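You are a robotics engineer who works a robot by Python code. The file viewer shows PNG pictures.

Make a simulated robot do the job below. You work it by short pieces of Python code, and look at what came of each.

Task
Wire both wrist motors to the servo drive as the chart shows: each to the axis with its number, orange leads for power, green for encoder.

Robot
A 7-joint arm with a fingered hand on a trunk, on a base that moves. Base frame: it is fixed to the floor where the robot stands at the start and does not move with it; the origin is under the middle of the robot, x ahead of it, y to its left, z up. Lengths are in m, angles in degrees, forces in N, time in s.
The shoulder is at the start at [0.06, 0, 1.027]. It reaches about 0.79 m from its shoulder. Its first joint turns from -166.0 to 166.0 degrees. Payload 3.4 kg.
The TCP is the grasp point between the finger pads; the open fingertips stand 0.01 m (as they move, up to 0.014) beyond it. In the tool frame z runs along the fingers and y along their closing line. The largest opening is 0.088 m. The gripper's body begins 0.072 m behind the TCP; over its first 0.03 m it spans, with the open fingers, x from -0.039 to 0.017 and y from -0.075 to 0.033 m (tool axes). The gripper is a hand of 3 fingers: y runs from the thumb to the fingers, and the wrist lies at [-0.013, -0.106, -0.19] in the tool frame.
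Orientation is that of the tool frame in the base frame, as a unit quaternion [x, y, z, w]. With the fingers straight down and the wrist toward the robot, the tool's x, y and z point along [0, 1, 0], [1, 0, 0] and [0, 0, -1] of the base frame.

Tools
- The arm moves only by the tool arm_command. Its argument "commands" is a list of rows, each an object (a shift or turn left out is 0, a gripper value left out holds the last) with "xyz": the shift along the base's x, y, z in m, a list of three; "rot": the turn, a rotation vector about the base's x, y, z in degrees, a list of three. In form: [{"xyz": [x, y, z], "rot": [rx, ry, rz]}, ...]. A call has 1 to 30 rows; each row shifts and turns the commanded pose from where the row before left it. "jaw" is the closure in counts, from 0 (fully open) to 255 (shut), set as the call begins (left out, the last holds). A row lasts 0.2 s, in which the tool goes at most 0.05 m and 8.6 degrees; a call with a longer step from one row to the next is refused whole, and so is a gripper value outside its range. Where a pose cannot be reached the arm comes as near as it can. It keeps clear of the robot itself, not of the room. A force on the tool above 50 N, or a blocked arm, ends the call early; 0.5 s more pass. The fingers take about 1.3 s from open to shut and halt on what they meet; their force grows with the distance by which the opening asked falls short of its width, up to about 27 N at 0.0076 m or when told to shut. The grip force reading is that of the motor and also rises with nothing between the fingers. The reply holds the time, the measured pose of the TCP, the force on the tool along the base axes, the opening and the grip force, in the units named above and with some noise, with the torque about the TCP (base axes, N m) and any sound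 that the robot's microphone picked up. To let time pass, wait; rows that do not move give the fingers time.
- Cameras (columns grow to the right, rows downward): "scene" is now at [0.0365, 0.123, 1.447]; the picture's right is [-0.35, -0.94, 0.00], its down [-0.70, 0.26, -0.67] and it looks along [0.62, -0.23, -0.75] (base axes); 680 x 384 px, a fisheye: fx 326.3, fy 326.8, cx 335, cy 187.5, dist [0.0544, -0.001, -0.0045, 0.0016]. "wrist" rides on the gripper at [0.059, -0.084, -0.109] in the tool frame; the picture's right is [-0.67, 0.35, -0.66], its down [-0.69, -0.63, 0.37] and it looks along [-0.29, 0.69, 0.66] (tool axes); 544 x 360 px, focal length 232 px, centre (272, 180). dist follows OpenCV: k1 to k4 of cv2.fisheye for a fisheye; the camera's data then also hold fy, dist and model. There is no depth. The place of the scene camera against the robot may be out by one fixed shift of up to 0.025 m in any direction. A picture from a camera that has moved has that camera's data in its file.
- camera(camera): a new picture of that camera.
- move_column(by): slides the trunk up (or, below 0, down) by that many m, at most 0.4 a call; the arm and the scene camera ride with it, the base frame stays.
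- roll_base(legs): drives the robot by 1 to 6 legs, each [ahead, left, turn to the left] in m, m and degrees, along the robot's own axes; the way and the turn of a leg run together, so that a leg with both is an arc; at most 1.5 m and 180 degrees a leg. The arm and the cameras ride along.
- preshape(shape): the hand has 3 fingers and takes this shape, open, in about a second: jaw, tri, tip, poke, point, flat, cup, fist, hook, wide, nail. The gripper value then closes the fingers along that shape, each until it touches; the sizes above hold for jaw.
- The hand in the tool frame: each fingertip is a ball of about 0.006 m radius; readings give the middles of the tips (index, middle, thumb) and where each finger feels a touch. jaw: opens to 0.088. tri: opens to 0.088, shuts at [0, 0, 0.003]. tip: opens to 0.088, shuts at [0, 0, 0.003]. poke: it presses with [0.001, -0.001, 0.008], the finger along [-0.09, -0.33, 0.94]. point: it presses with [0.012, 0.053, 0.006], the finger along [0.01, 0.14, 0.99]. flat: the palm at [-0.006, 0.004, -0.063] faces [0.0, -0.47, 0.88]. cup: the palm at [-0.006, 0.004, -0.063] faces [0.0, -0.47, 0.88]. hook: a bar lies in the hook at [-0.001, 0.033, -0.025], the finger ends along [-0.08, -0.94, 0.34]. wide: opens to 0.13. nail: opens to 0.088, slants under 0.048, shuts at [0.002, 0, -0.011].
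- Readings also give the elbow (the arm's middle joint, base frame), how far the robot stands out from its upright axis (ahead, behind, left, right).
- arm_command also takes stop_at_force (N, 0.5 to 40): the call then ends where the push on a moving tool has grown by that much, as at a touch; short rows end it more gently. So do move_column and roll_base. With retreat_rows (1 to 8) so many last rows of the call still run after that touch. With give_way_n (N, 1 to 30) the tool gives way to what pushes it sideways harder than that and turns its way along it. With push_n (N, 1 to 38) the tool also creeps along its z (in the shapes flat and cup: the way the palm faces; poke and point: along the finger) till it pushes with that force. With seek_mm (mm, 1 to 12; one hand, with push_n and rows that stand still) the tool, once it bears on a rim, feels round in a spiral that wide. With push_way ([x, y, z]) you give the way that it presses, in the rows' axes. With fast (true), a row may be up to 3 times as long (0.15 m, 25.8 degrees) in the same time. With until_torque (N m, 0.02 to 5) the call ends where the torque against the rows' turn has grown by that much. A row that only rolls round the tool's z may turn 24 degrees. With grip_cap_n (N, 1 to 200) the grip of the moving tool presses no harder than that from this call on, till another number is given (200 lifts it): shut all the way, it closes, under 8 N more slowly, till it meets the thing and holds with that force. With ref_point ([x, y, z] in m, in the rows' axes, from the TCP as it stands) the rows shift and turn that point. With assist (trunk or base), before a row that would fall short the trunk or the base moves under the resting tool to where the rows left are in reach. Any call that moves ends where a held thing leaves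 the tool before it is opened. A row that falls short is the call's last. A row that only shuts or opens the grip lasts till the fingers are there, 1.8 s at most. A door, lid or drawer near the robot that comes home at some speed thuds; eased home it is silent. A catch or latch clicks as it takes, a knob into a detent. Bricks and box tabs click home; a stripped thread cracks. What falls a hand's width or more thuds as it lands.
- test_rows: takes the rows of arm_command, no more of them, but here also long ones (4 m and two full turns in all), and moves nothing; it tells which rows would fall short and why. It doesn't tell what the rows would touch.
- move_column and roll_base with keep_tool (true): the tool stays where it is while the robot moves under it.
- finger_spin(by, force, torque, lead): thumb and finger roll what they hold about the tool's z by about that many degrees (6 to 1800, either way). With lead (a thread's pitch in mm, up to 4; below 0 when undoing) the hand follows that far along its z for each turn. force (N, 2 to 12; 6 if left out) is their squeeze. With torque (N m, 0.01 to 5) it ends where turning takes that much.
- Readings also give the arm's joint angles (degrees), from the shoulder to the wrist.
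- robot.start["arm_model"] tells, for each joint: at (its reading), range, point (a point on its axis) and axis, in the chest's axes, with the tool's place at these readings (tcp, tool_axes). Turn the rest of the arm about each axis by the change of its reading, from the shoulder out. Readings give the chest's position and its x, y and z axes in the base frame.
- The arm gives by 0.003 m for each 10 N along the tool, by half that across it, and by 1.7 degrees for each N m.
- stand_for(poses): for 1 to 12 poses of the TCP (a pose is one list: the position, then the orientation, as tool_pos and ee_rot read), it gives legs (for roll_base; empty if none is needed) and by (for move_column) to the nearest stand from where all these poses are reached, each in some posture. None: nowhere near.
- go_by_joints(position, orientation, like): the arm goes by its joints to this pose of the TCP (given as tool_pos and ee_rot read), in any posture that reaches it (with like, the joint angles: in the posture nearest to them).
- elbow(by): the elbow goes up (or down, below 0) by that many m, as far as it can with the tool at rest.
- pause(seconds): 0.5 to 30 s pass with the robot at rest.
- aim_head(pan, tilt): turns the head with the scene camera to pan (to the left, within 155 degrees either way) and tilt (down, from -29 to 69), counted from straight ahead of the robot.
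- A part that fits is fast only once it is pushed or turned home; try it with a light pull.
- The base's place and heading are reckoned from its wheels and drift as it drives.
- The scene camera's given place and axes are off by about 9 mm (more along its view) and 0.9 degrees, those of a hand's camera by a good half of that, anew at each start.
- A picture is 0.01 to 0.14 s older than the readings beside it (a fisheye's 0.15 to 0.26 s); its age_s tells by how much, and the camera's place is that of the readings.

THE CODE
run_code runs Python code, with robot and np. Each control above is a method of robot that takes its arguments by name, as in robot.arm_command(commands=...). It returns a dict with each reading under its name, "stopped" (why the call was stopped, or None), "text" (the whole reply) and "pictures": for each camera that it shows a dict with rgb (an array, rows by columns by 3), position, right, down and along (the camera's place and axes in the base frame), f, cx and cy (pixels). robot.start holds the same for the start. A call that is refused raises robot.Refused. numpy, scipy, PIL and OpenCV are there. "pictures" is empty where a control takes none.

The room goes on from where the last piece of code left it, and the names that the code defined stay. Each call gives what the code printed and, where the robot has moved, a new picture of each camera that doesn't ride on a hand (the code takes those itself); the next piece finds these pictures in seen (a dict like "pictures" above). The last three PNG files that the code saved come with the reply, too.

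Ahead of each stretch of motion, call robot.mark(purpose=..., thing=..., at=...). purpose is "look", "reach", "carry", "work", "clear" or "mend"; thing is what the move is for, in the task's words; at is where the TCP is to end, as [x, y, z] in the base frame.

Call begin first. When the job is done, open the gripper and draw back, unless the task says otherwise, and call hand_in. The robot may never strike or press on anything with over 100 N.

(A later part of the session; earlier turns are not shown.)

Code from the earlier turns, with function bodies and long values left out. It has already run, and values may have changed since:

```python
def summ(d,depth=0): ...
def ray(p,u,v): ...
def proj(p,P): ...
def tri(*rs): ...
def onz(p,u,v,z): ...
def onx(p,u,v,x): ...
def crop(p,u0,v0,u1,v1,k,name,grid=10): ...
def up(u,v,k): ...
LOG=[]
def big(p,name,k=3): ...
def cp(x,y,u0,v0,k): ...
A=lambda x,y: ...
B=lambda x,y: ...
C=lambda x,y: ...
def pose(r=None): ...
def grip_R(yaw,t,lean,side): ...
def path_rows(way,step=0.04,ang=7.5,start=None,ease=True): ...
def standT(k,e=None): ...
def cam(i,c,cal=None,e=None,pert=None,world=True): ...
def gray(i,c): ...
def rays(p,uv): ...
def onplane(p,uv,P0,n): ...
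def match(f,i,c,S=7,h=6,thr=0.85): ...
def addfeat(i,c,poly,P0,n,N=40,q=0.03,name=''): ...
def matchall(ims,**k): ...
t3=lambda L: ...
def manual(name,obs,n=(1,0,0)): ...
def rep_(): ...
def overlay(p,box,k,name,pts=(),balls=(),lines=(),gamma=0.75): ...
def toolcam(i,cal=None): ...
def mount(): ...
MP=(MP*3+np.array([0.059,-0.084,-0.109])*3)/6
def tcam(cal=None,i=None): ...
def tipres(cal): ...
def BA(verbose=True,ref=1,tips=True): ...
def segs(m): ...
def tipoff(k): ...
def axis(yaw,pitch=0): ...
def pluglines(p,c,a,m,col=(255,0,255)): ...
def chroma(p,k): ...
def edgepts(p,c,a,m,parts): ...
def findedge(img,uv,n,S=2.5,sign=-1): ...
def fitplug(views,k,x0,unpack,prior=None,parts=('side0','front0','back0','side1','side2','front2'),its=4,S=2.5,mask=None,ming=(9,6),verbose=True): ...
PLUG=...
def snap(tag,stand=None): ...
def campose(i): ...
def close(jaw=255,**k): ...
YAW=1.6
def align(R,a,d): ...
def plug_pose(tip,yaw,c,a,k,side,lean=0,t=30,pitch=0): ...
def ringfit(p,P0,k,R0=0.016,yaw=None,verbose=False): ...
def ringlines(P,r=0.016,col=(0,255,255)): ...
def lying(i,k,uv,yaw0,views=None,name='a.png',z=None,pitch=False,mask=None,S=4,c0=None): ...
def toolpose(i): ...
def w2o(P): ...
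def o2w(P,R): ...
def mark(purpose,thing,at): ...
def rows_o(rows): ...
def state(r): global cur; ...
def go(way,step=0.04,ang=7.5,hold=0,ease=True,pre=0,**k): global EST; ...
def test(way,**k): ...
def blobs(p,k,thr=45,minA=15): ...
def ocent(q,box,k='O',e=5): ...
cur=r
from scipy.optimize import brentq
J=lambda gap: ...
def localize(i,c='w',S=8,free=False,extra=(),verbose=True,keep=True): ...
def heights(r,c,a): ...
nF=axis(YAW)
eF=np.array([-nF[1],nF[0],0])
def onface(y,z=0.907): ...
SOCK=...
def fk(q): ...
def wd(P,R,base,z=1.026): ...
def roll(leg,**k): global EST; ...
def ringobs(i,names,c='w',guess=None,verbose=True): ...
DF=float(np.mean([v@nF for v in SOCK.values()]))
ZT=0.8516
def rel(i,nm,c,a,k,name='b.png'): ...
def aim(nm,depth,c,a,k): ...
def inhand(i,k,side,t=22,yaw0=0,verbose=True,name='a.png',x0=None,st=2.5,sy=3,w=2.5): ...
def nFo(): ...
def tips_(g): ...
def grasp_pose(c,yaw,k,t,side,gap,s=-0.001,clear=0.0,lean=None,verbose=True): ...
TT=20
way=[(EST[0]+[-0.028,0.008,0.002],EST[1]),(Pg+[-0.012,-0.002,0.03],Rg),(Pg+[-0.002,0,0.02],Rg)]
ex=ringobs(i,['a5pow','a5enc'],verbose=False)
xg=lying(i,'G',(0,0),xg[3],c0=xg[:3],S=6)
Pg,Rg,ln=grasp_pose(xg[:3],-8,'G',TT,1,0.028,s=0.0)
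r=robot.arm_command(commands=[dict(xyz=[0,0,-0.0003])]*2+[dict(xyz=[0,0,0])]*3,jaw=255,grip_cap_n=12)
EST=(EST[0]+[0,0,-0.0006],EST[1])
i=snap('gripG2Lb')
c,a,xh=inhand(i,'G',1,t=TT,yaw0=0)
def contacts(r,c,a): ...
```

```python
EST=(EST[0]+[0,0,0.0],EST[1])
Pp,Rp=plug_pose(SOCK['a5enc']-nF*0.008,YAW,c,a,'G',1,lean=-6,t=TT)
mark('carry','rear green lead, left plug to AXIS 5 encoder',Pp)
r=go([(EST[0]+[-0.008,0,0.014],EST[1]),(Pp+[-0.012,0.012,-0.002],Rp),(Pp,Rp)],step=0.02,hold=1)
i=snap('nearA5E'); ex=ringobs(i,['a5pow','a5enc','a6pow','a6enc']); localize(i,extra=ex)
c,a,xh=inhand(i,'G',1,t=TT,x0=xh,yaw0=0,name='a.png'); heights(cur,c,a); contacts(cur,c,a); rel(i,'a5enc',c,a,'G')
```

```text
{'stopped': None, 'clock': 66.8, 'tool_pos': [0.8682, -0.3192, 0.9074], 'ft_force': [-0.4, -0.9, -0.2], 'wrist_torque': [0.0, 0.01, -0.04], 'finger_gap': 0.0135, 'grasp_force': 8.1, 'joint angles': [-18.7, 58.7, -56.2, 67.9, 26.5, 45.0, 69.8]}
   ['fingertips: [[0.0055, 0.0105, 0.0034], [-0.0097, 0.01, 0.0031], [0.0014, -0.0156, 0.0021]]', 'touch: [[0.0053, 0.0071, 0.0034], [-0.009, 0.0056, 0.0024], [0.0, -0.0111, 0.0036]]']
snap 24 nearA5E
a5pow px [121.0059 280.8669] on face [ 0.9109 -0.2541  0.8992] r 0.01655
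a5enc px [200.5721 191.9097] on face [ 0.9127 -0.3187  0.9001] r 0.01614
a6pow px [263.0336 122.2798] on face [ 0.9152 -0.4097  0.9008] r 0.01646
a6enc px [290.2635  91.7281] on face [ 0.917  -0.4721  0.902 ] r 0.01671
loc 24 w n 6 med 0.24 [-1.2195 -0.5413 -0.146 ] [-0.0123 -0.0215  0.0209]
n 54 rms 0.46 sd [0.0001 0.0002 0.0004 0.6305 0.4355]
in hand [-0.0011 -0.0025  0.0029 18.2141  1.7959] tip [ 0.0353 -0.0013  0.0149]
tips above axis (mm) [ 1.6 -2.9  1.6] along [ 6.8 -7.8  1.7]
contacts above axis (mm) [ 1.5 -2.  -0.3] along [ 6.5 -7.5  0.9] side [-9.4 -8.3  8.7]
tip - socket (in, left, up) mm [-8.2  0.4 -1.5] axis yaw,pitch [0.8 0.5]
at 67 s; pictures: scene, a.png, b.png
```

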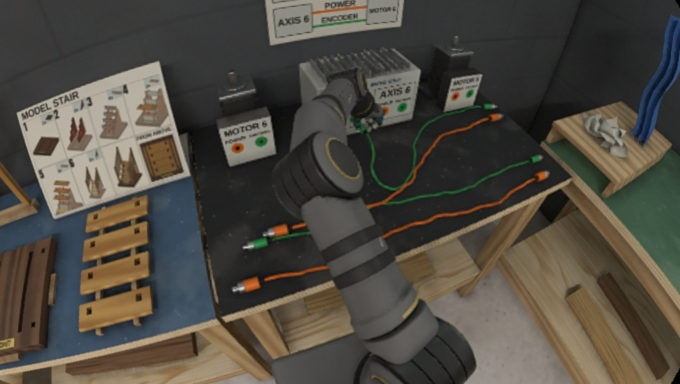

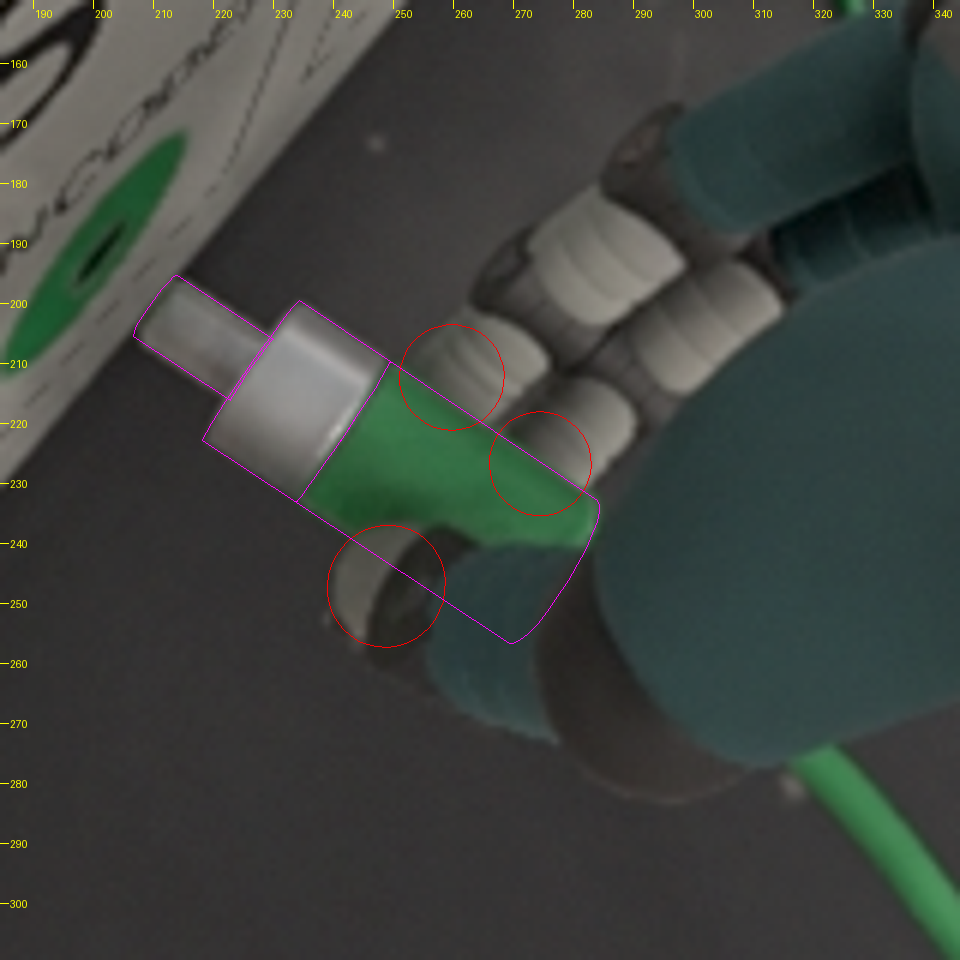

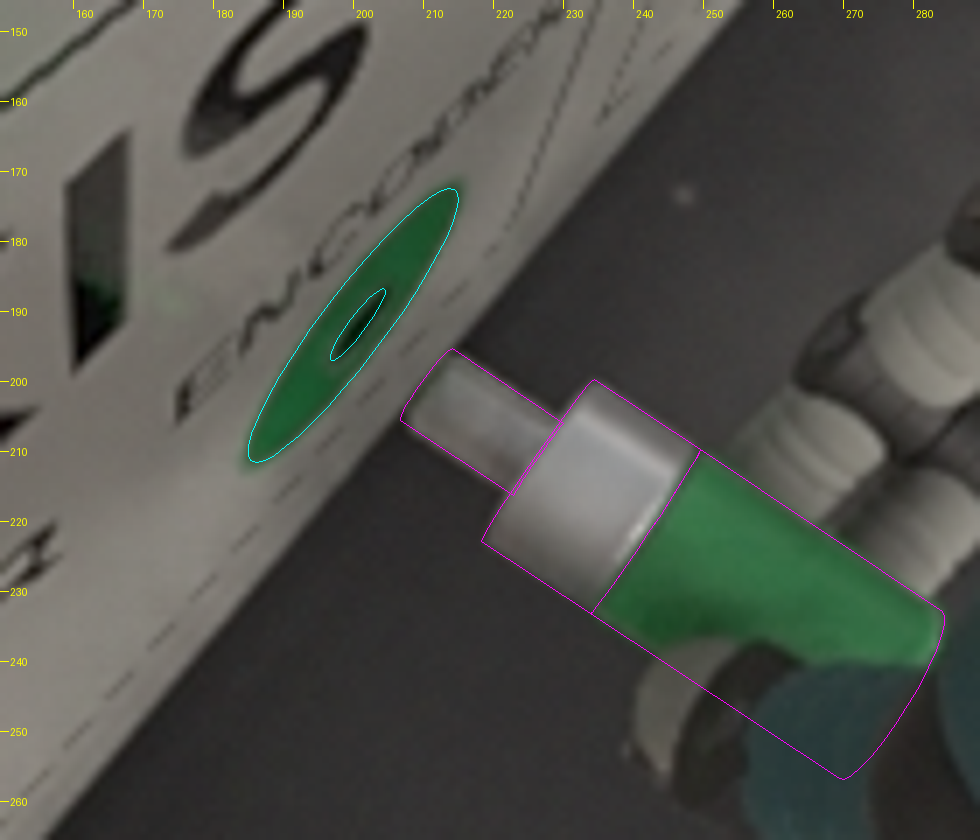

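```python
EST=toolpose(24)
P0,R=aim('a5enc',-0.003,c,a,'G'); P1,_=aim('a5enc',0.003,c,a,'G')
mark('work','rear green lead, plug into AXIS 5 encoder',aim('a5enc',0.0125,c,a,'G')[0])
r=go([(P0,R),(P1,R)],step=0.003,ease=False,hold=2)
i=snap('inA5E'); localize(i,extra=ringobs(i,['a5pow','a6pow'],verbose=False))
c2,a2,x2=inhand(i,'G',1,t=xh[3],x0=xh,yaw0=xh[4],name=None); heights(cur,c2,a2); rel(i,'a5enc',c2,a2,'G'); print(toolpose(i)[0]-P1)
```

```text
{'stopped': None, 'clock': 68.5, 'tool_pos': [0.8771, -0.3193, 0.9087], 'ft_force': [-5.4, -0.7, -0.8], 'wrist_torque': [0.01, 0.02, -0.02], 'finger_gap': 0.0137, 'grasp_force': 11.9, 'joint angles': [-16.4, 61.3, -56.3, 61.8, 26.4, 48.9, 72.2]}
   ['mean force: [-4.39, -0.16, -0.08]', 'fingertips: [[0.0052, 0.0102, 0.0032], [-0.0096, 0.0092, 0.0033], [-0.0002, -0.0158, 0.0015]]', 'touch: [[0.0043, 0.0064, 0.0033], [-0.0089, 0.006, 0.0027], [-0.0008, -0.0105, 0.0017]]']
snap 25 inA5E
loc 25 w n 4 med 0.16 [-0.1125 -0.1127  0.3833] [-0.0202  0.0144  0.0274]
n 51 rms 0.56 sd [0.0002 0.0002 0.0004 0.6708 0.4676]
in hand [-0.0026 -0.0024  0.0027 18.97    1.9578] tip [ 0.0336 -0.0011  0.0151]
tips above axis (mm) [ 2.1 -2.9  1.9] along [ 8.  -6.   1.4]
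tip - socket (in, left, up) mm [ 0.  -0.8 -0.4] axis yaw,pitch [-0.4 -0.7]
[-0.0014 -0.0005  0.0003]
at 69 s; pictures: scene, b.png
```

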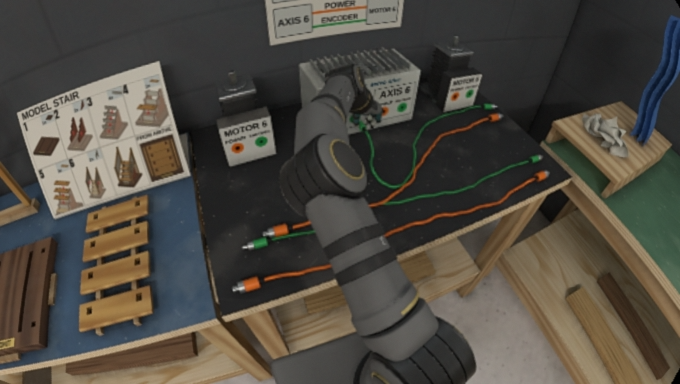

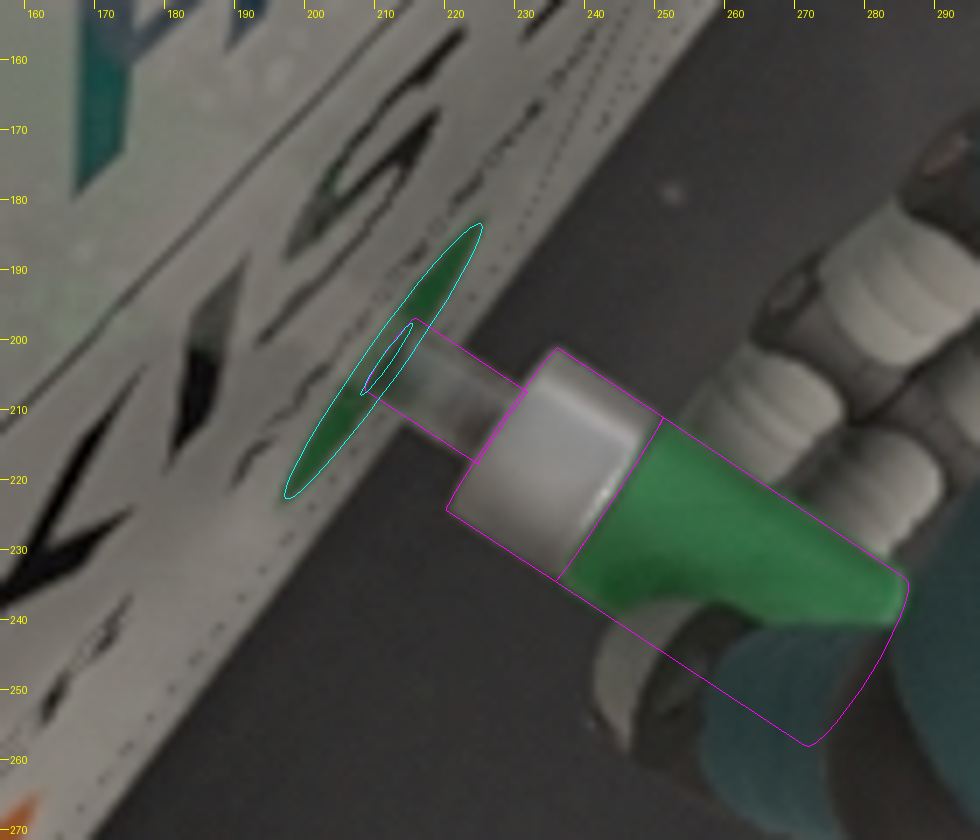

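```python
P2=EST[0]+nF*0.003
r=go([(P2,R)],step=0.0015,ease=False,hold=2,jaw=255,grip_cap_n=16)
i=snap('inA5E2'); localize(i,extra=ringobs(i,['a5pow','a6pow'],verbose=False))
c2,a2,x2=inhand(i,'G',1,t=xh[3],x0=x2,yaw0=xh[4],name=None); heights(cur,c2,a2); rel(i,'a5enc',c2,a2,'G'); print(toolpose(i)[0]-P2)
```

```text
{'stopped': None, 'clock': 69.7, 'tool_pos': [0.8786, -0.3208, 0.9102], 'ft_force': [-9.2, 0.0, 0.8], 'wrist_torque': [0.01, 0.03, 0.01], 'finger_gap': 0.0114, 'grasp_force': 15.6, 'joint angles': [-15.9, 61.7, -56.2, 60.7, 26.4, 49.5, 72.3]}
   ['mean force: [-9.04, -0.3, 1.0]', 'fingertips: [[0.0038, 0.01, 0.0029], [-0.009, 0.0104, 0.0025], [-0.001, -0.0148, 0.003]]', 'touch: [[0.0039, 0.0058, 0.0036], [-0.0095, 0.0052, 0.0032], [-0.0014, -0.0111, 0.0031]]']
snap 26 inA5E2
loc 26 w n 4 med 0.31 [-0.1199 -0.6126 -0.1441] [-0.0037  0.026   0.0642]
n 52 rms 0.55 sd [0.0002 0.0003 0.0004 0.6567 0.4573]
in hand [-0.0036 -0.0023  0.0033 19.4408 -0.2029] tip [ 0.0325 -0.0025  0.016 ]
tips above axis (mm) [ 2.8 -1.1  1.1] along [ 6.8 -5.4  2.4]
tip - socket (in, left, up) mm [-0.  -0.7 -0.8] axis yaw,pitch [ 1.8 -0.9]
[-0.0036 -0.0019  0.0009]
at 70 s; pictures: scene, b.png
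```

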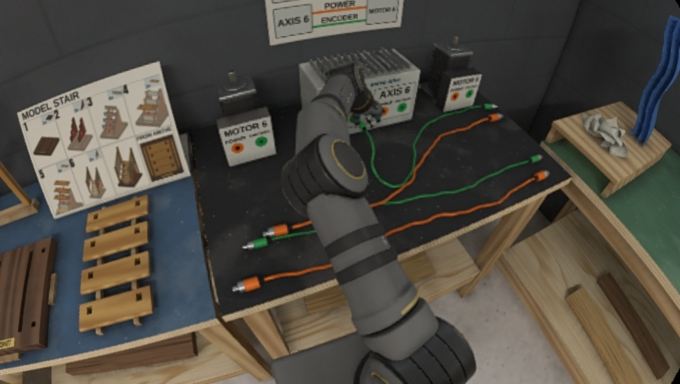

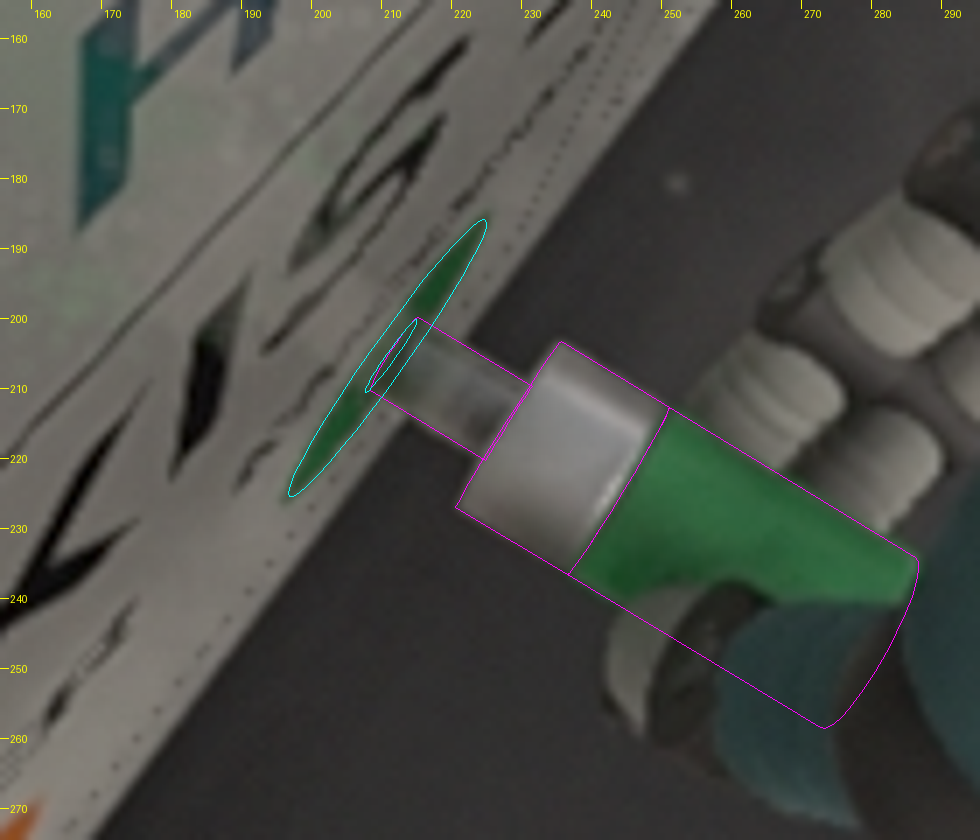

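```python
def losdirs(i,nm):
    d=cam(i,'w')['position']-SOCK[nm]; d-=nF*(d@nF); u=d/np.linalg.norm(d); return u,np.cross(nF,u)
def meas(tag,nm,k,rings,side=1,name='b.png',t=None,yaw0=None):
    global c,a,xh
    i=snap(tag); localize(i,extra=ringobs(i,rings,verbose=False),verbose=False)
    c,a,xh=inhand(i,k,side,t=TT if t is None else t,x0=xh,yaw0=0 if yaw0 is None else yaw0,name=None,verbose=False); heights(cur,c,a)
    d=rel(i,nm,c,a,k,name); u,v=losdirs(i,nm); print('   u,v mm',round(d@u*1000,1),round(d@v*1000,1),'xh',xh.round(4)); return i
u,v=losdirs(26,'a5enc'); print(u,v)
r=go([(EST[0]-nF*0.0065,R)],step=0.004,ease=False,hold=1,jaw=255,grip_cap_n=14)
i=meas('back','a5enc','G',['a5pow','a6pow'])
EST=toolpose(i)
def poke(nm,k,du,dv=0,depth=0.003,**kw):
    P0,R=aim(nm,-0.0012,c,a,k); P0=P0+u*du+v*dv
    return go([(P0,R),(P0+nF*(depth+0.0012),R)],step=0.0025,ease=False,hold=2,**kw)
r=poke('a5enc','G',0.001)
i=meas('poke','a5enc','G',['a5pow','a6pow'])
```

```text
[-0.0114  0.4096  0.9122] [ 0.0255 -0.9119  0.4097]
{'stopped': None, 'clock': 71.0, 'tool_pos': [0.8755, -0.3194, 0.9101], 'ft_force': [-0.5, 0.3, -0.1], 'wrist_torque': [0.01, 0.01, 0.01], 'finger_gap': 0.012, 'grasp_force': 9.5, 'joint angles': [-16.9, 60.6, -56.2, 63.0, 26.4, 48.2, 71.7]}
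   ['fingertips: [[0.0046, 0.0099, 0.0027], [-0.0098, 0.0103, 0.0032], [0.0011, -0.015, 0.0018]]', 'touch: [[0.0059, 0.0068, 0.0036], [-0.0099, 0.0051, 0.0026], [0.0008, -0.0105, 0.0032]]']
snap 27 back
tips above axis (mm) [ 2.7 -2.4  2.4] along [ 6.4 -7.   0.7]
tip - socket (in, left, up) mm [-0.1 -3.3 -0.5] axis yaw,pitch [-3.1 -0.8]
   u,v mm -1.9 2.8 xh [-0.0014 -0.0023  0.0035 18.8333  4.8761]
{'stopped': None, 'clock': 74.0, 'tool_pos': [0.8784, -0.318, 0.911], 'ft_force': [-2.1, -0.6, 0.3], 'wrist_torque': [0.04, -0.03, -0.05], 'finger_gap': 0.0122, 'grasp_force': 13.5, 'joint angles': [-16.6, 59.8, -55.0, 63.7, 26.5, 46.0, 68.9]}
   ['mean force: [-1.29, -0.4, 0.28]', 'fingertips: [[0.0048, 0.0104, 0.0037], [-0.0098, 0.0103, 0.0032], [-0.0001, -0.0146, 0.002]]', 'touch: [[0.0048, 0.007, 0.0035], [-0.0091, 0.0055, 0.0035], [0.0004, -0.0103, 0.0032]]']
snap 28 poke
tips above axis (mm) [ 1.5 -2.4  1.6] along [ 7.2 -6.8  0.4]
tip - socket (in, left, up) mm [3.  1.  1.7] axis yaw,pitch [0.5 1.4]
   u,v mm 2.0 -0.1 xh [-0.0017 -0.0021  0.0032 17.3103  3.926 ]
at 75 s; pictures: scene, b.png
```

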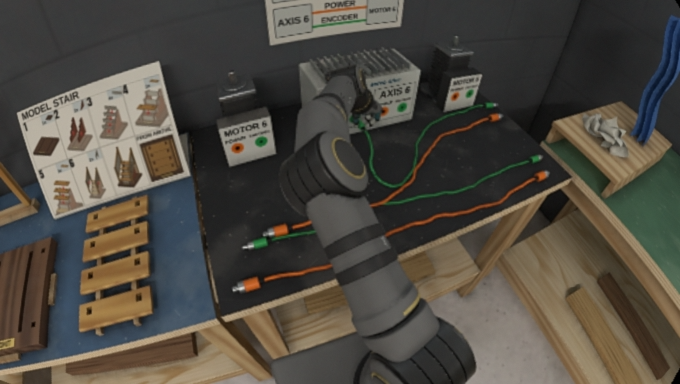

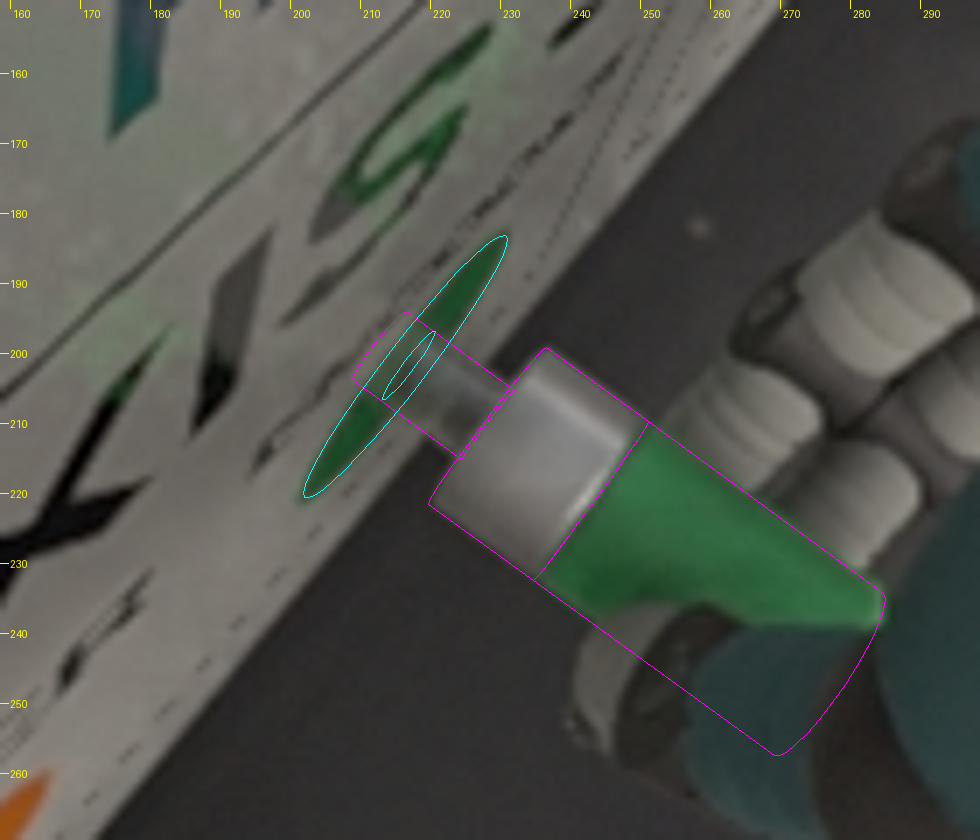

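```python
R=EST[1]
r=go([(EST[0]+nF*0.0105,R)],step=0.002,ease=False,hold=2,jaw=255,grip_cap_n=18,stop_at_force=16)
i=snap('home'); localize(i,verbose=False)
c,a,xh=inhand(i,'G',1,t=xh[3],x0=xh,yaw0=xh[4],name=None,verbose=False); heights(cur,c,a); rel(i,'a5enc',c,a,'G')
```

```text
{'stopped': None, 'clock': 80.1, 'tool_pos': [0.8848, -0.319, 0.9103], 'ft_force': [-9.3, -2.6, 0.9], 'wrist_torque': [-0.01, 0.03, -0.1], 'finger_gap': 0.0122, 'grasp_force': 17.9, 'joint angles': [-15.0, 61.1, -54.5, 60.4, 26.7, 47.3, 69.3]}
   ['mean force: [-10.43, -2.33, 0.09]', 'fingertips: [[0.0061, 0.0103, 0.0039], [-0.0098, 0.0103, 0.0032], [-0.0003, -0.0133, 0.0018]]', 'touch: [[0.0059, 0.0071, 0.0041], [-0.0088, 0.0066, 0.0027], [-0.0017, -0.0096, 0.0016]]']
snap 29 home
tips above axis (mm) [ 2.5 -1.8  2.5] along [ 9.7 -5.6  1.6]
tip - socket (in, left, up) mm [ 7.8 -1.   1. ] axis yaw,pitch [1.6 0.6]
at 81 s; pictures: scene, b.png
```

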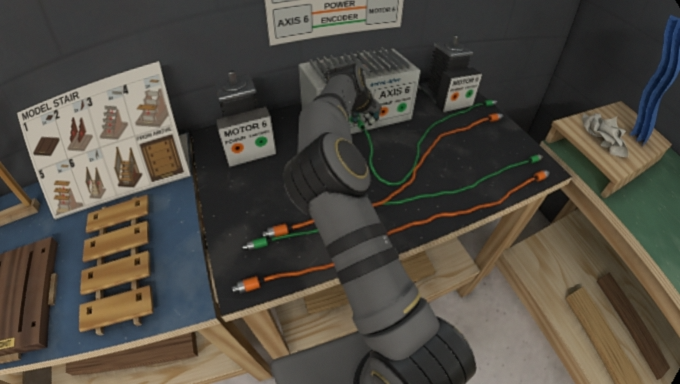

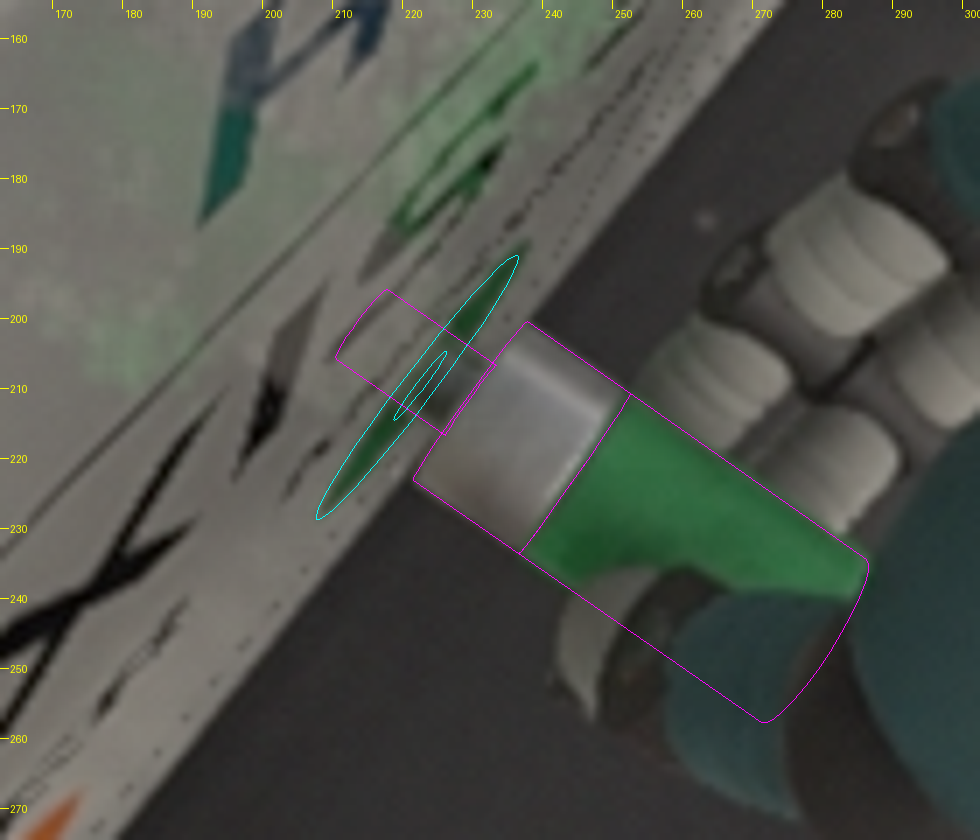

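```python
r=go([(EST[0]+nF*0.005-eF*0.0008,R)],step=0.0017,ease=False,pre=1,hold=2,jaw=255,grip_cap_n=25)
i=snap('home2'); localize(i,verbose=False)
c,a,xh=inhand(i,'G',1,t=xh[3],x0=xh,yaw0=xh[4],name=None,verbose=False); heights(cur,c,a); rel(i,'a5enc',c,a,'G')
```

```text
{'stopped': None, 'clock': 82.2, 'tool_pos': [0.8921, -0.3194, 0.9109], 'ft_force': [-10.5, -1.0, 1.7], 'wrist_torque': [-0.02, -0.05, 0.04], 'finger_gap': 0.0097, 'grasp_force': 24.1, 'joint angles': [-13.7, 62.3, -54.2, 57.5, 26.8, 48.3, 69.9]}
   ['mean force: [-11.9, -1.5, 0.73]', 'fingertips: [[0.0043, 0.0088, 0.0031], [-0.0102, 0.0089, 0.0028], [-0.0017, -0.0135, 0.0024]]', 'touch: [[0.0041, 0.006, 0.0044], [-0.0097, 0.0061, 0.0037], [-0.0014, -0.0109, 0.0015]]', 'heard: snap']
snap 30 home2
localize: too few 0
tips above axis (mm) [ 2.8 -1.3  1.7] along [ 9.9 -4.   2.3]
tip - socket (in, left, up) mm [12.5  0.1  1.8] axis yaw,pitch [0.7 1.2]
at 82 s; pictures: scene, b.png
```

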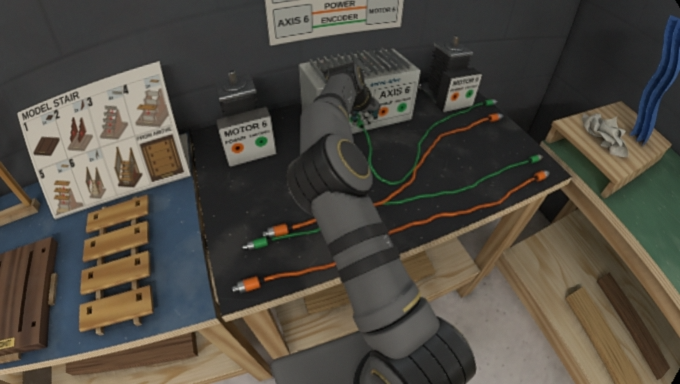

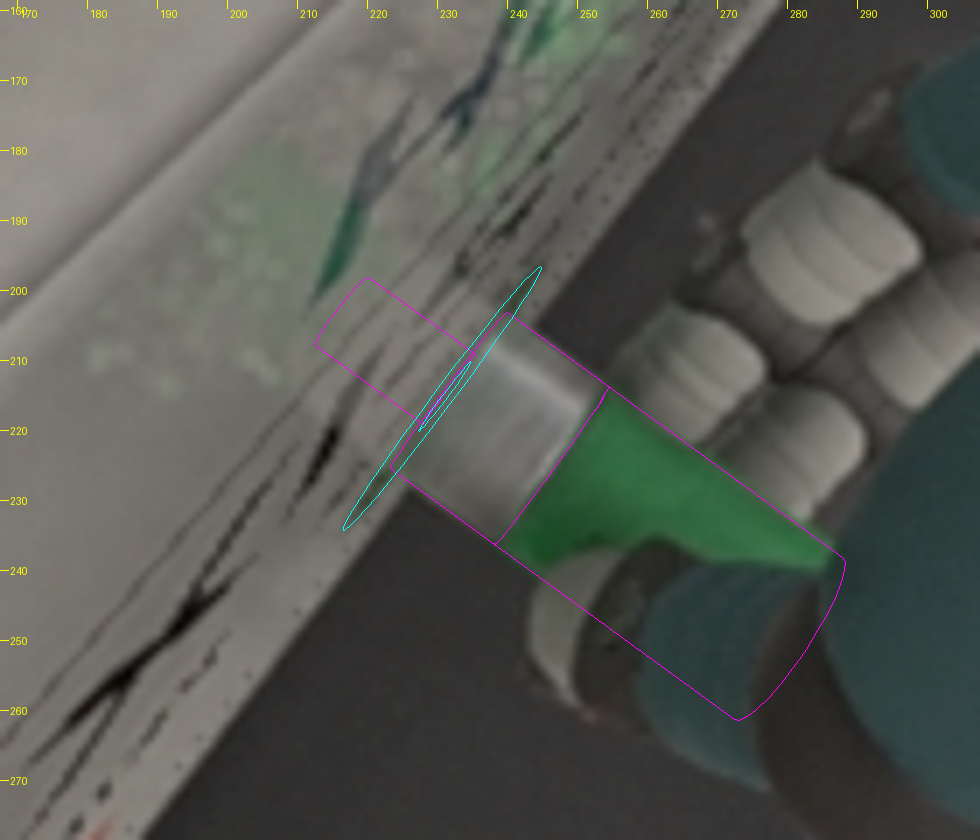

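```python
mark('work','rear green lead, light pull at AXIS 5 encoder',EST[0]-nF*0.0085)
r=go([(EST[0]-nF*0.0085,R)],step=0.003,ease=False,hold=2,jaw=255,grip_cap_n=18)
i=snap('pull'); localize(i,verbose=False)
c,a,xh=inhand(i,'G',1,t=xh[3],x0=xh,yaw0=xh[4],name=None,verbose=False); heights(cur,c,a); rel(i,'a5enc',c,a,'G')
print(r.keys())
```

```text
{'stopped': None, 'clock': 83.4, 'tool_pos': [0.8881, -0.318, 0.9095], 'ft_force': [1.7, -1.4, -0.1], 'wrist_torque': [-0.09, -0.02, -0.02], 'finger_gap': 0.0098, 'grasp_force': 18.2, 'joint angles': [-15.3, 60.7, -54.3, 61.1, 26.7, 46.3, 69.1]}
   ['mean force: [1.61, -2.24, -0.22]', 'fingertips: [[0.0087, 0.011, 0.0032], [-0.0095, 0.0091, 0.0024], [0.0031, -0.0143, 0.0015]]', 'touch: [[0.0085, 0.0077, 0.004], [-0.0095, 0.0058, 0.0027], [0.0023, -0.0098, 0.0031]]']
snap 31 pull
tips above axis (mm) [ 4.3 -0.2  4.3] along [15.5 -2.3  7. ]
tip - socket (in, left, up) mm [ 7.7 -0.2  1. ] axis yaw,pitch [-1.2  2.2]
dict_keys(['stopped', 'text', 'clock', 'tool_pos', 'ee_rot', 'ft_force', 'mean force', 'wrist_torque', 'finger_gap', 'grasp_force', 'shape', 'fingertips', 'touch', 'joint angles', 'elbow', "joints allow a turn about the tool's z of", 'trunk travel left (down, up)', 'robot x, y, heading', 'stands out', 'chest position', 'chest axes', 'head pan, tilt', 'pictures'])
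at 83 s; pictures: scene, b.png
```

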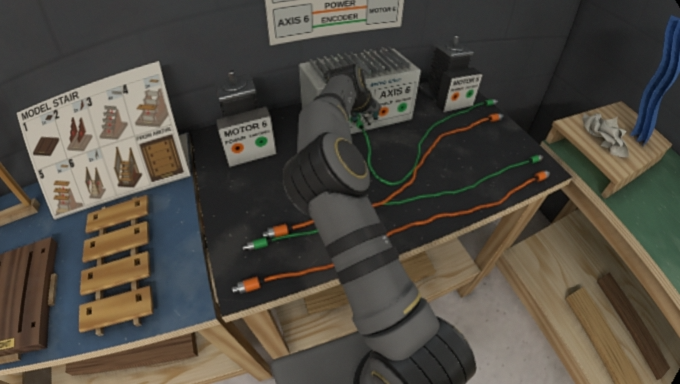

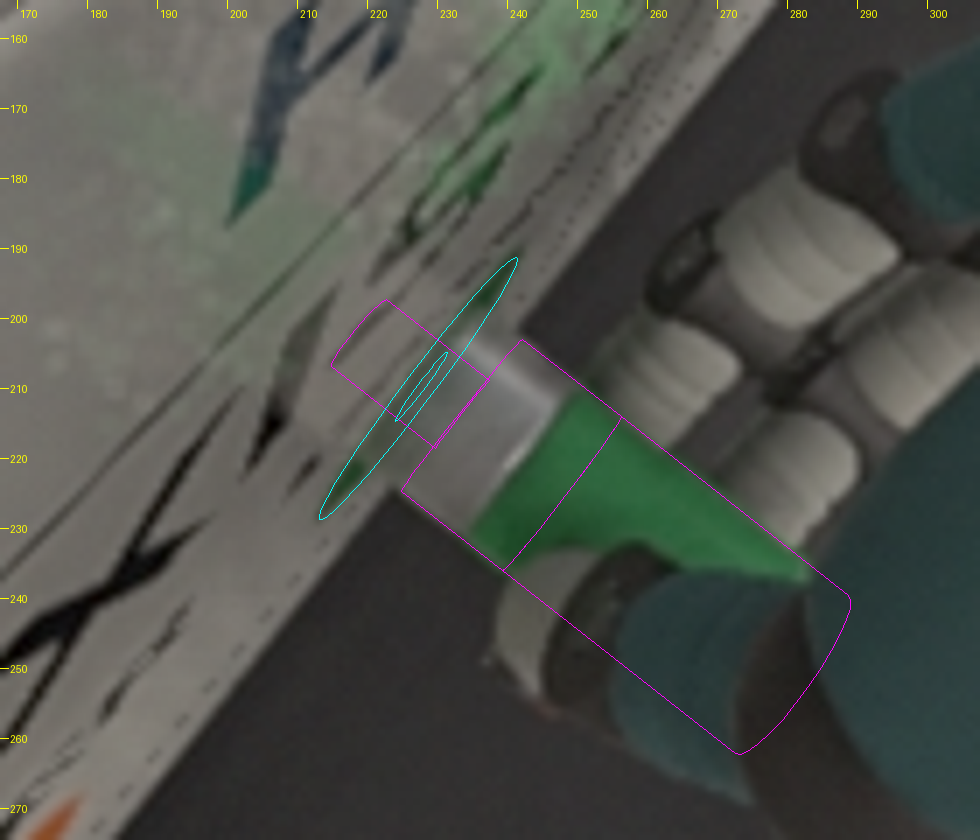

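```python
r=go([(EST[0]-nF*0.002,R)],step=0.003,ease=False,hold=2)
i=snap('pull2'); localize(i,verbose=False); localize(i,'s')
q=cam(i,'w'); overlay(q,(170,150,310,270),6,'b.png',lines=pluglines(q,SOCK['a5enc']-nF*(tipoff('G')-0.0125),nF,PLUG['G']))
xo=lying((i,'s'),'O',(281,230),90,S=2.5,name=None); xg1=lying((i,'s'),'G',(260,244),92,S=2.5,name=None); xo1=lying((i,'s'),'O',(252,284),92,S=2.5,name=None)
q=cam(i,'s'); overlay(q,(220,205,340,305),9,'a.png',lines=pluglines(q,xo[:3],axis(xo[3]),PLUG['O'])+pluglines(q,xg1[:3],axis(xg1[3]),PLUG['G'])+pluglines(q,xo1[:3],axis(xo1[3]),PLUG['O']))
```

```text
{'stopped': None, 'clock': 84.1, 'tool_pos': [0.8861, -0.3177, 0.9097], 'ft_force': [6.1, -0.7, -0.8], 'wrist_torque': [-0.03, -0.08, -0.01], 'finger_gap': 0.01, 'grasp_force': 17.8, 'joint angles': [-15.6, 60.3, -54.3, 62.0, 26.7, 46.0, 69.0]}
   ['mean force: [4.8, -1.32, 0.31]', 'fingertips: [[0.0087, 0.011, 0.0032], [-0.0095, 0.0091, 0.0024], [0.0038, -0.0144, 0.0018]]', 'touch: [[0.0082, 0.0073, 0.0045], [-0.0093, 0.0057, 0.0035], [0.0026, -0.0097, 0.0028]]']
snap 32 pull2
loc 32 s n 155 med 0.11 [ 0.5049 -0.0703  0.3226] [ 0.0198 -0.0209 -0.014 ]
n 60 rms 0.65 sd [0.0004 0.0002 0.0005 1.0221 0.2934]
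lying O [ 0.6575 -0.0411  0.8626 92.4905 -0.0262]
n 56 rms 0.62 sd [0.0004 0.0002 0.0005 1.0497 0.299 ]
lying G [ 0.642   0.007   0.8606 92.9754 -0.0039]
n 59 rms 0.46 sd [0.0003 0.0002 0.0005 0.9148 0.293 ]
lying O [ 0.5549  0.0439  0.8625 92.0953  0.1043]
at 84 s; pictures: scene, b.png, a.png
```

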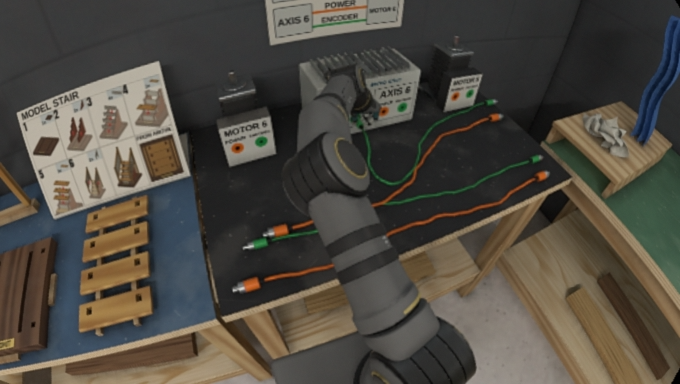

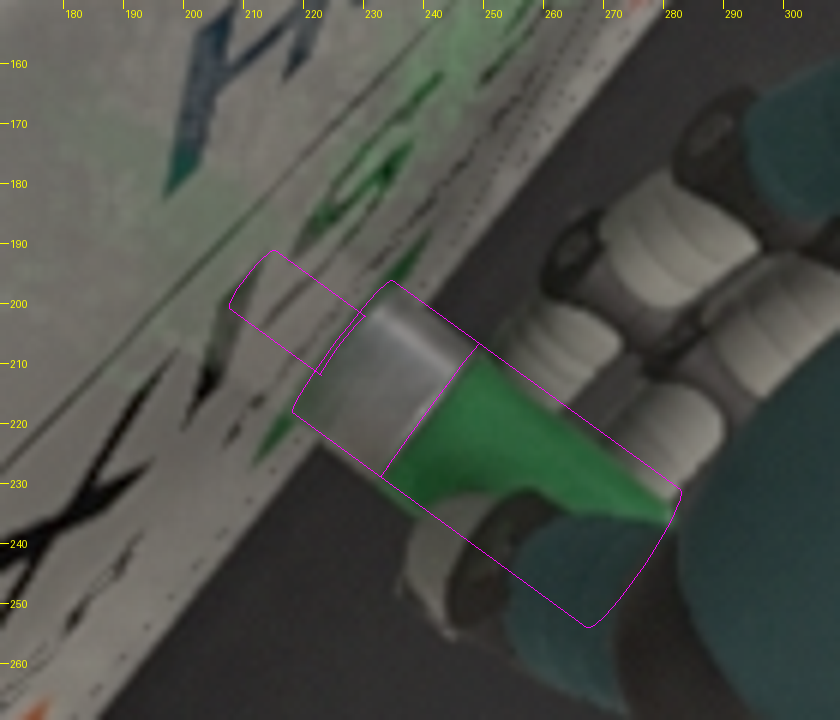

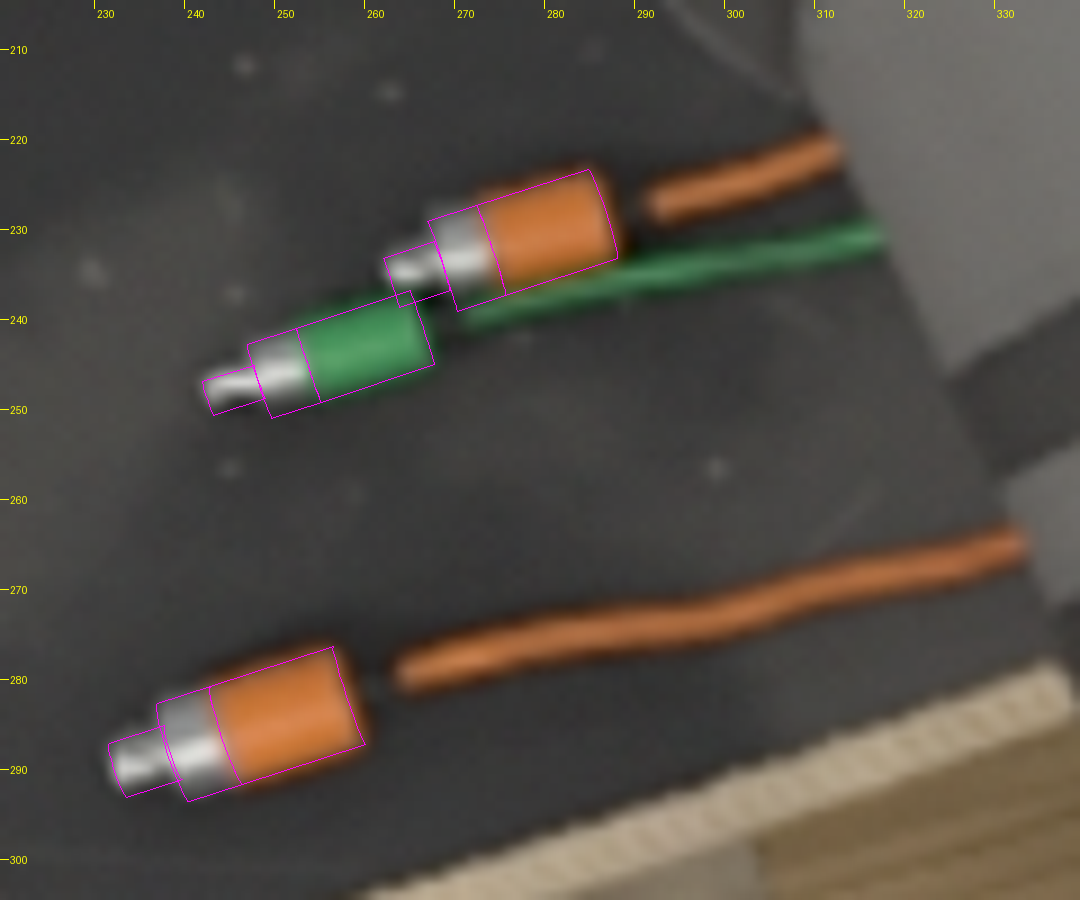

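```python
TT=20
Pg,Rg,ln=grasp_pose(xo[:3],89,'O',TT,1,0.032,s=0.0)
def release(gap,thing,way,**k):
    mark('clear',thing,way[0][0])
    return go(way,pre=2,jaw=J(gap),grip_cap_n=200,**k)
w1_=[(EST[0]+[-0.008,0,0.018],EST[1])]
w2_=[([0.83,-0.28,0.955],grip_R(12,TT,0,1)),([0.73,-0.14,0.945],grip_R(55,TT,4,1)),(Pg+[0,0,0.032],Rg)]
test(w1_+w2_+[(Pg+[0.02,0,0],Rg)])
r=release(0.032,'rear green lead at AXIS 5 encoder',w1_,step=0.012)
mark('reach','rear orange lead, left plug',Pg+[0.02,0,0])
r=go(w2_)
i=snap('preO2Lc'); localize(i); big(LOG[i]['w'],'w.png',2)
xo=lying(i,'O',(0,0),xo[3],c0=xo[:3],S=6)
```

```text
lean 6.8 tip heights [13.5581  8.8199  7.4   ] P [ 0.6577 -0.0412  0.8637]
15 every row is in reach
{'stopped': None, 'clock': 87.4, 'tool_pos': [0.8764, -0.3172, 0.9278], 'ft_force': [-0.2, 0.1, 0.0], 'wrist_torque': [-0.03, 0.01, 0.03], 'finger_gap': 0.0335, 'grasp_force': 0.1, 'joint angles': [-16.8, 57.2, -55.1, 64.3, 25.8, 47.2, 67.7]}
   ['fingertips: [[0.0053, 0.0218, 0.0027], [-0.0085, 0.0223, 0.0021], [0.0002, -0.023, 0.002]]']
{'stopped': None, 'clock': 91.3, 'tool_pos': [0.6596, -0.0399, 0.8962], 'ft_force': [0.0, 0.2, 0.1], 'wrist_torque': [0.06, -0.02, 0.02], 'finger_gap': 0.0335, 'grasp_force': 0.1, 'joint angles': [-150.9, -0.1, -145.7, 144.2, -45.6, -15.6, 61.1]}
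   ['fingertips: [[0.0053, 0.0218, 0.0027], [-0.0085, 0.0223, 0.0021], [0.0002, -0.023, 0.002]]']
snap 33 preO2Lc
loc 33 w n 66 med 0.18 [1.1235 0.5713 0.8534] [-0.0622  0.0188 -0.0073]
n 55 rms 0.45 sd [0.0003 0.0001 0.0004 0.3564 0.2881]
lying O [ 0.6574 -0.0411  0.8628 87.7721 -0.0219]
at 91 s; pictures: scene, w.png, a.png
```

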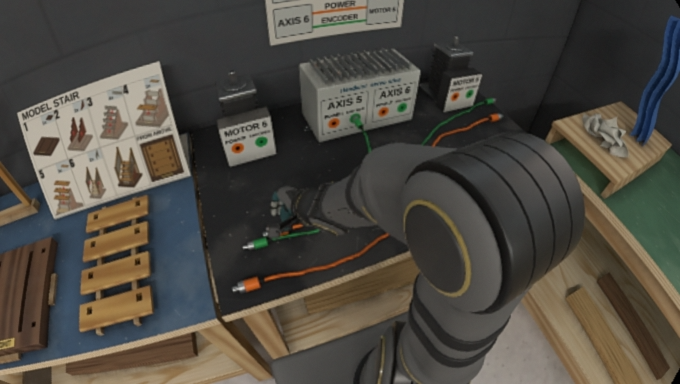

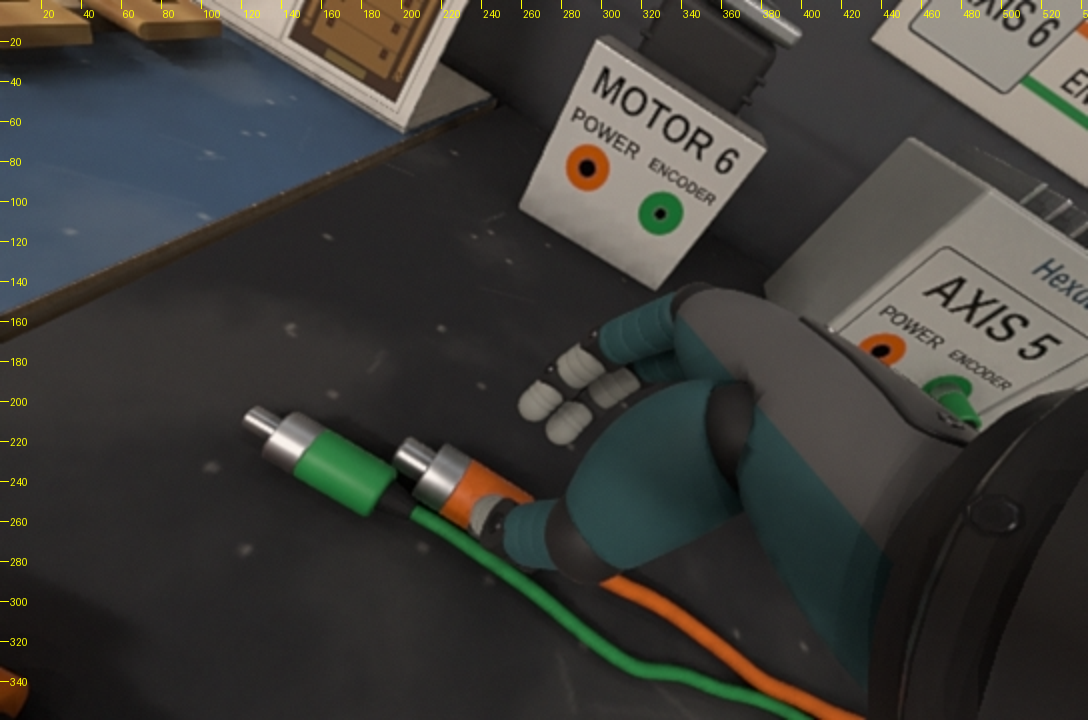

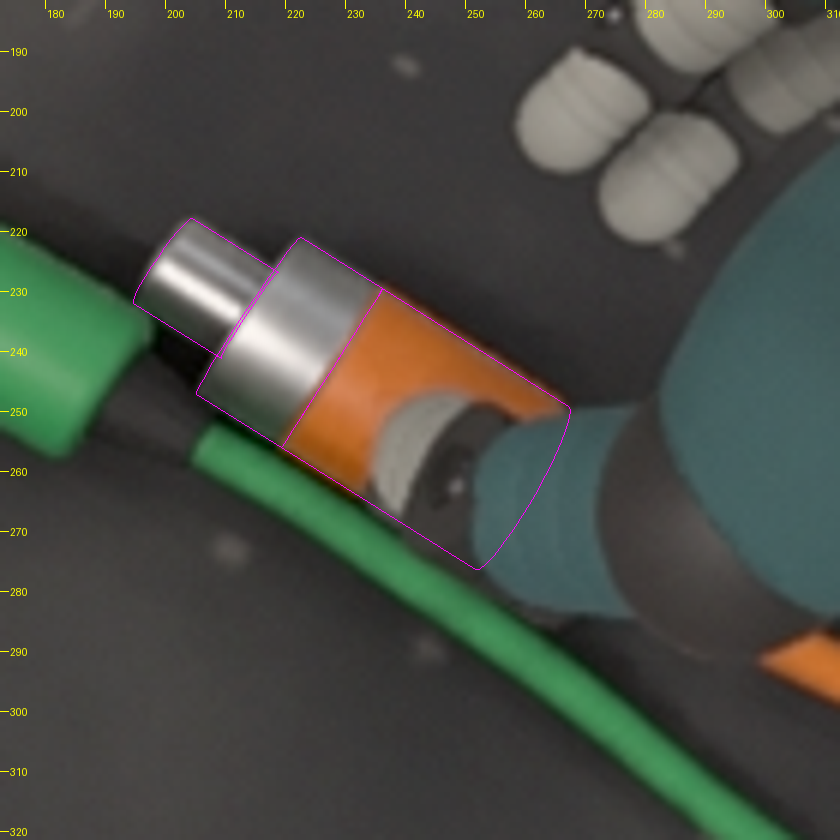

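```python
ringobs(33,['m6pow','m6enc','a5pow']); localize(33,'s'); ringobs(33,['m6pow','m6enc','a5pow'],c='s',verbose=False)
addfeat(33,'w',[(20,165),(250,70),(255,180),(180,195),(100,190),(100,290),(20,290)],[0,0,ZT],[0,0,1],N=20,q=0.02,name='table')
addfeat(33,'w',[(425,160),(470,120),(543,150),(543,185),(500,200),(470,180)],nF*DF,nF,N=25,name='drive')
matchall([(j,'w') for j in (0,1,2,6,9,10,17,33)]+[(33,'s')],S=3)
BA(); rep_()
```

```text
m6pow px [293.2259  83.7136] on face [0.9037 0.0052 0.9062] r 0.01543
m6enc px [329.7641 106.4368] on face [ 0.9054 -0.0566  0.9063] r 0.01537
a5pow px [439.7185 175.0533] on face [ 0.9109 -0.254   0.9064] r 0.01538
loc 33 s n 151 med 0.1 [ 0.8768 -0.5983  0.5013] [-0.022  -0.0507 -0.0269]
(0, 'w') 140; (1, 'w') 67; (2, 'w') 37; (6, 'w') 21; (9, 'w') 16; (10, 'w') 34; (17, 'w') 37; (33, 'w') 102; (33, 's') 181; 
cost 859 5755 it 24 {(27, 'w'): (4, 0.17), (28, 'w'): (4, 0.11), (29, 'w'): (2, 0.69), (31, 'w'): (2, 0.6), (32, 's'): (154, 0.08), (32, 'w'): (2, 0.22), (33, 's'): (184, 0.09), (33, 'w'): (136, 0.06)}
w [ 4.2233 -5.4467 -4.8679] [-0.4413 -0.4127 -0.3083] sd [0.4 0.4 0.7] [0.07 0.08 0.1 ]
s [ 1.627  16.8383  4.0724] [-0.0238  0.3307  0.1558] sd [1.4 1.2 1.6] [0.09 0.11 0.12]
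stand {0: array([-0.0027, -0.0008,  0.0013]), 1: array([0., 0., 0.]), 2: array([-0.0006, -0.0006, -0.0005])} tips [-0.5 -0.6 -0.6 -0.2 -0.   0.1 -0.2 -1.  -0.1  0.3 -0.1 -0.5]
m6pow [0.9037 0.005  0.9059]
m6enc [ 0.9055 -0.0568  0.906 ]
TL [0.905  0.0378 0.974 ]
BL [0.9064 0.038  0.8496]
chartBL [ 1.1245 -0.1438  1.0611]
G2tip [0.8635 0.0587 0.8598]
O2tip [0.808  0.0524 0.8646]
a5pow [ 0.9107 -0.2542  0.9061]
a5enc [ 0.9127 -0.3162  0.906 ]
a6pow [ 0.9154 -0.4042  0.9059]
a6enc [ 0.9172 -0.4656  0.9061]
table 43 0.8511391018291906 [0.8497 0.8504 0.8506 0.8507 0.8507 0.8508 0.8508 0.8509 0.8509 0.8509 0.851  0.851  0.851  0.851  0.851  0.8511 0.8511 0.8511 0.8511 0.8511 0.8511 0.8511
 0.8512 0.8513 0.8513 0.8513 0.8513 0.8513 0.8514 0.8515 0.8516 0.8516 0.8519 0.8525 0.8528 0.8535 0.8538 0.8593 0.8608 0.8609 0.8616 0.8617 0.866 ]
blue 11 0.8511122455813116 [0.8506 0.8508 0.851  0.851  0.8511 0.8511 0.8512 0.8559 0.8736 0.8744 0.8747]
m6 19 0.9044717767842732 [0.9027 0.9028 0.9031 0.9033 0.9034 0.9035 0.9039 0.9039 0.9043 0.9045 0.9046 0.9048 0.9048 0.9049 0.905  0.9054 0.9054 0.9055 0.9056]
chart 12 1.1264294904595296 [1.1231 1.1237 1.1242 1.1242 1.1243 1.1261 1.1267 1.1268 1.1279 1.128  1.1283 1.1293]
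at 91 s; pictures: none, as the robot has not moved
```

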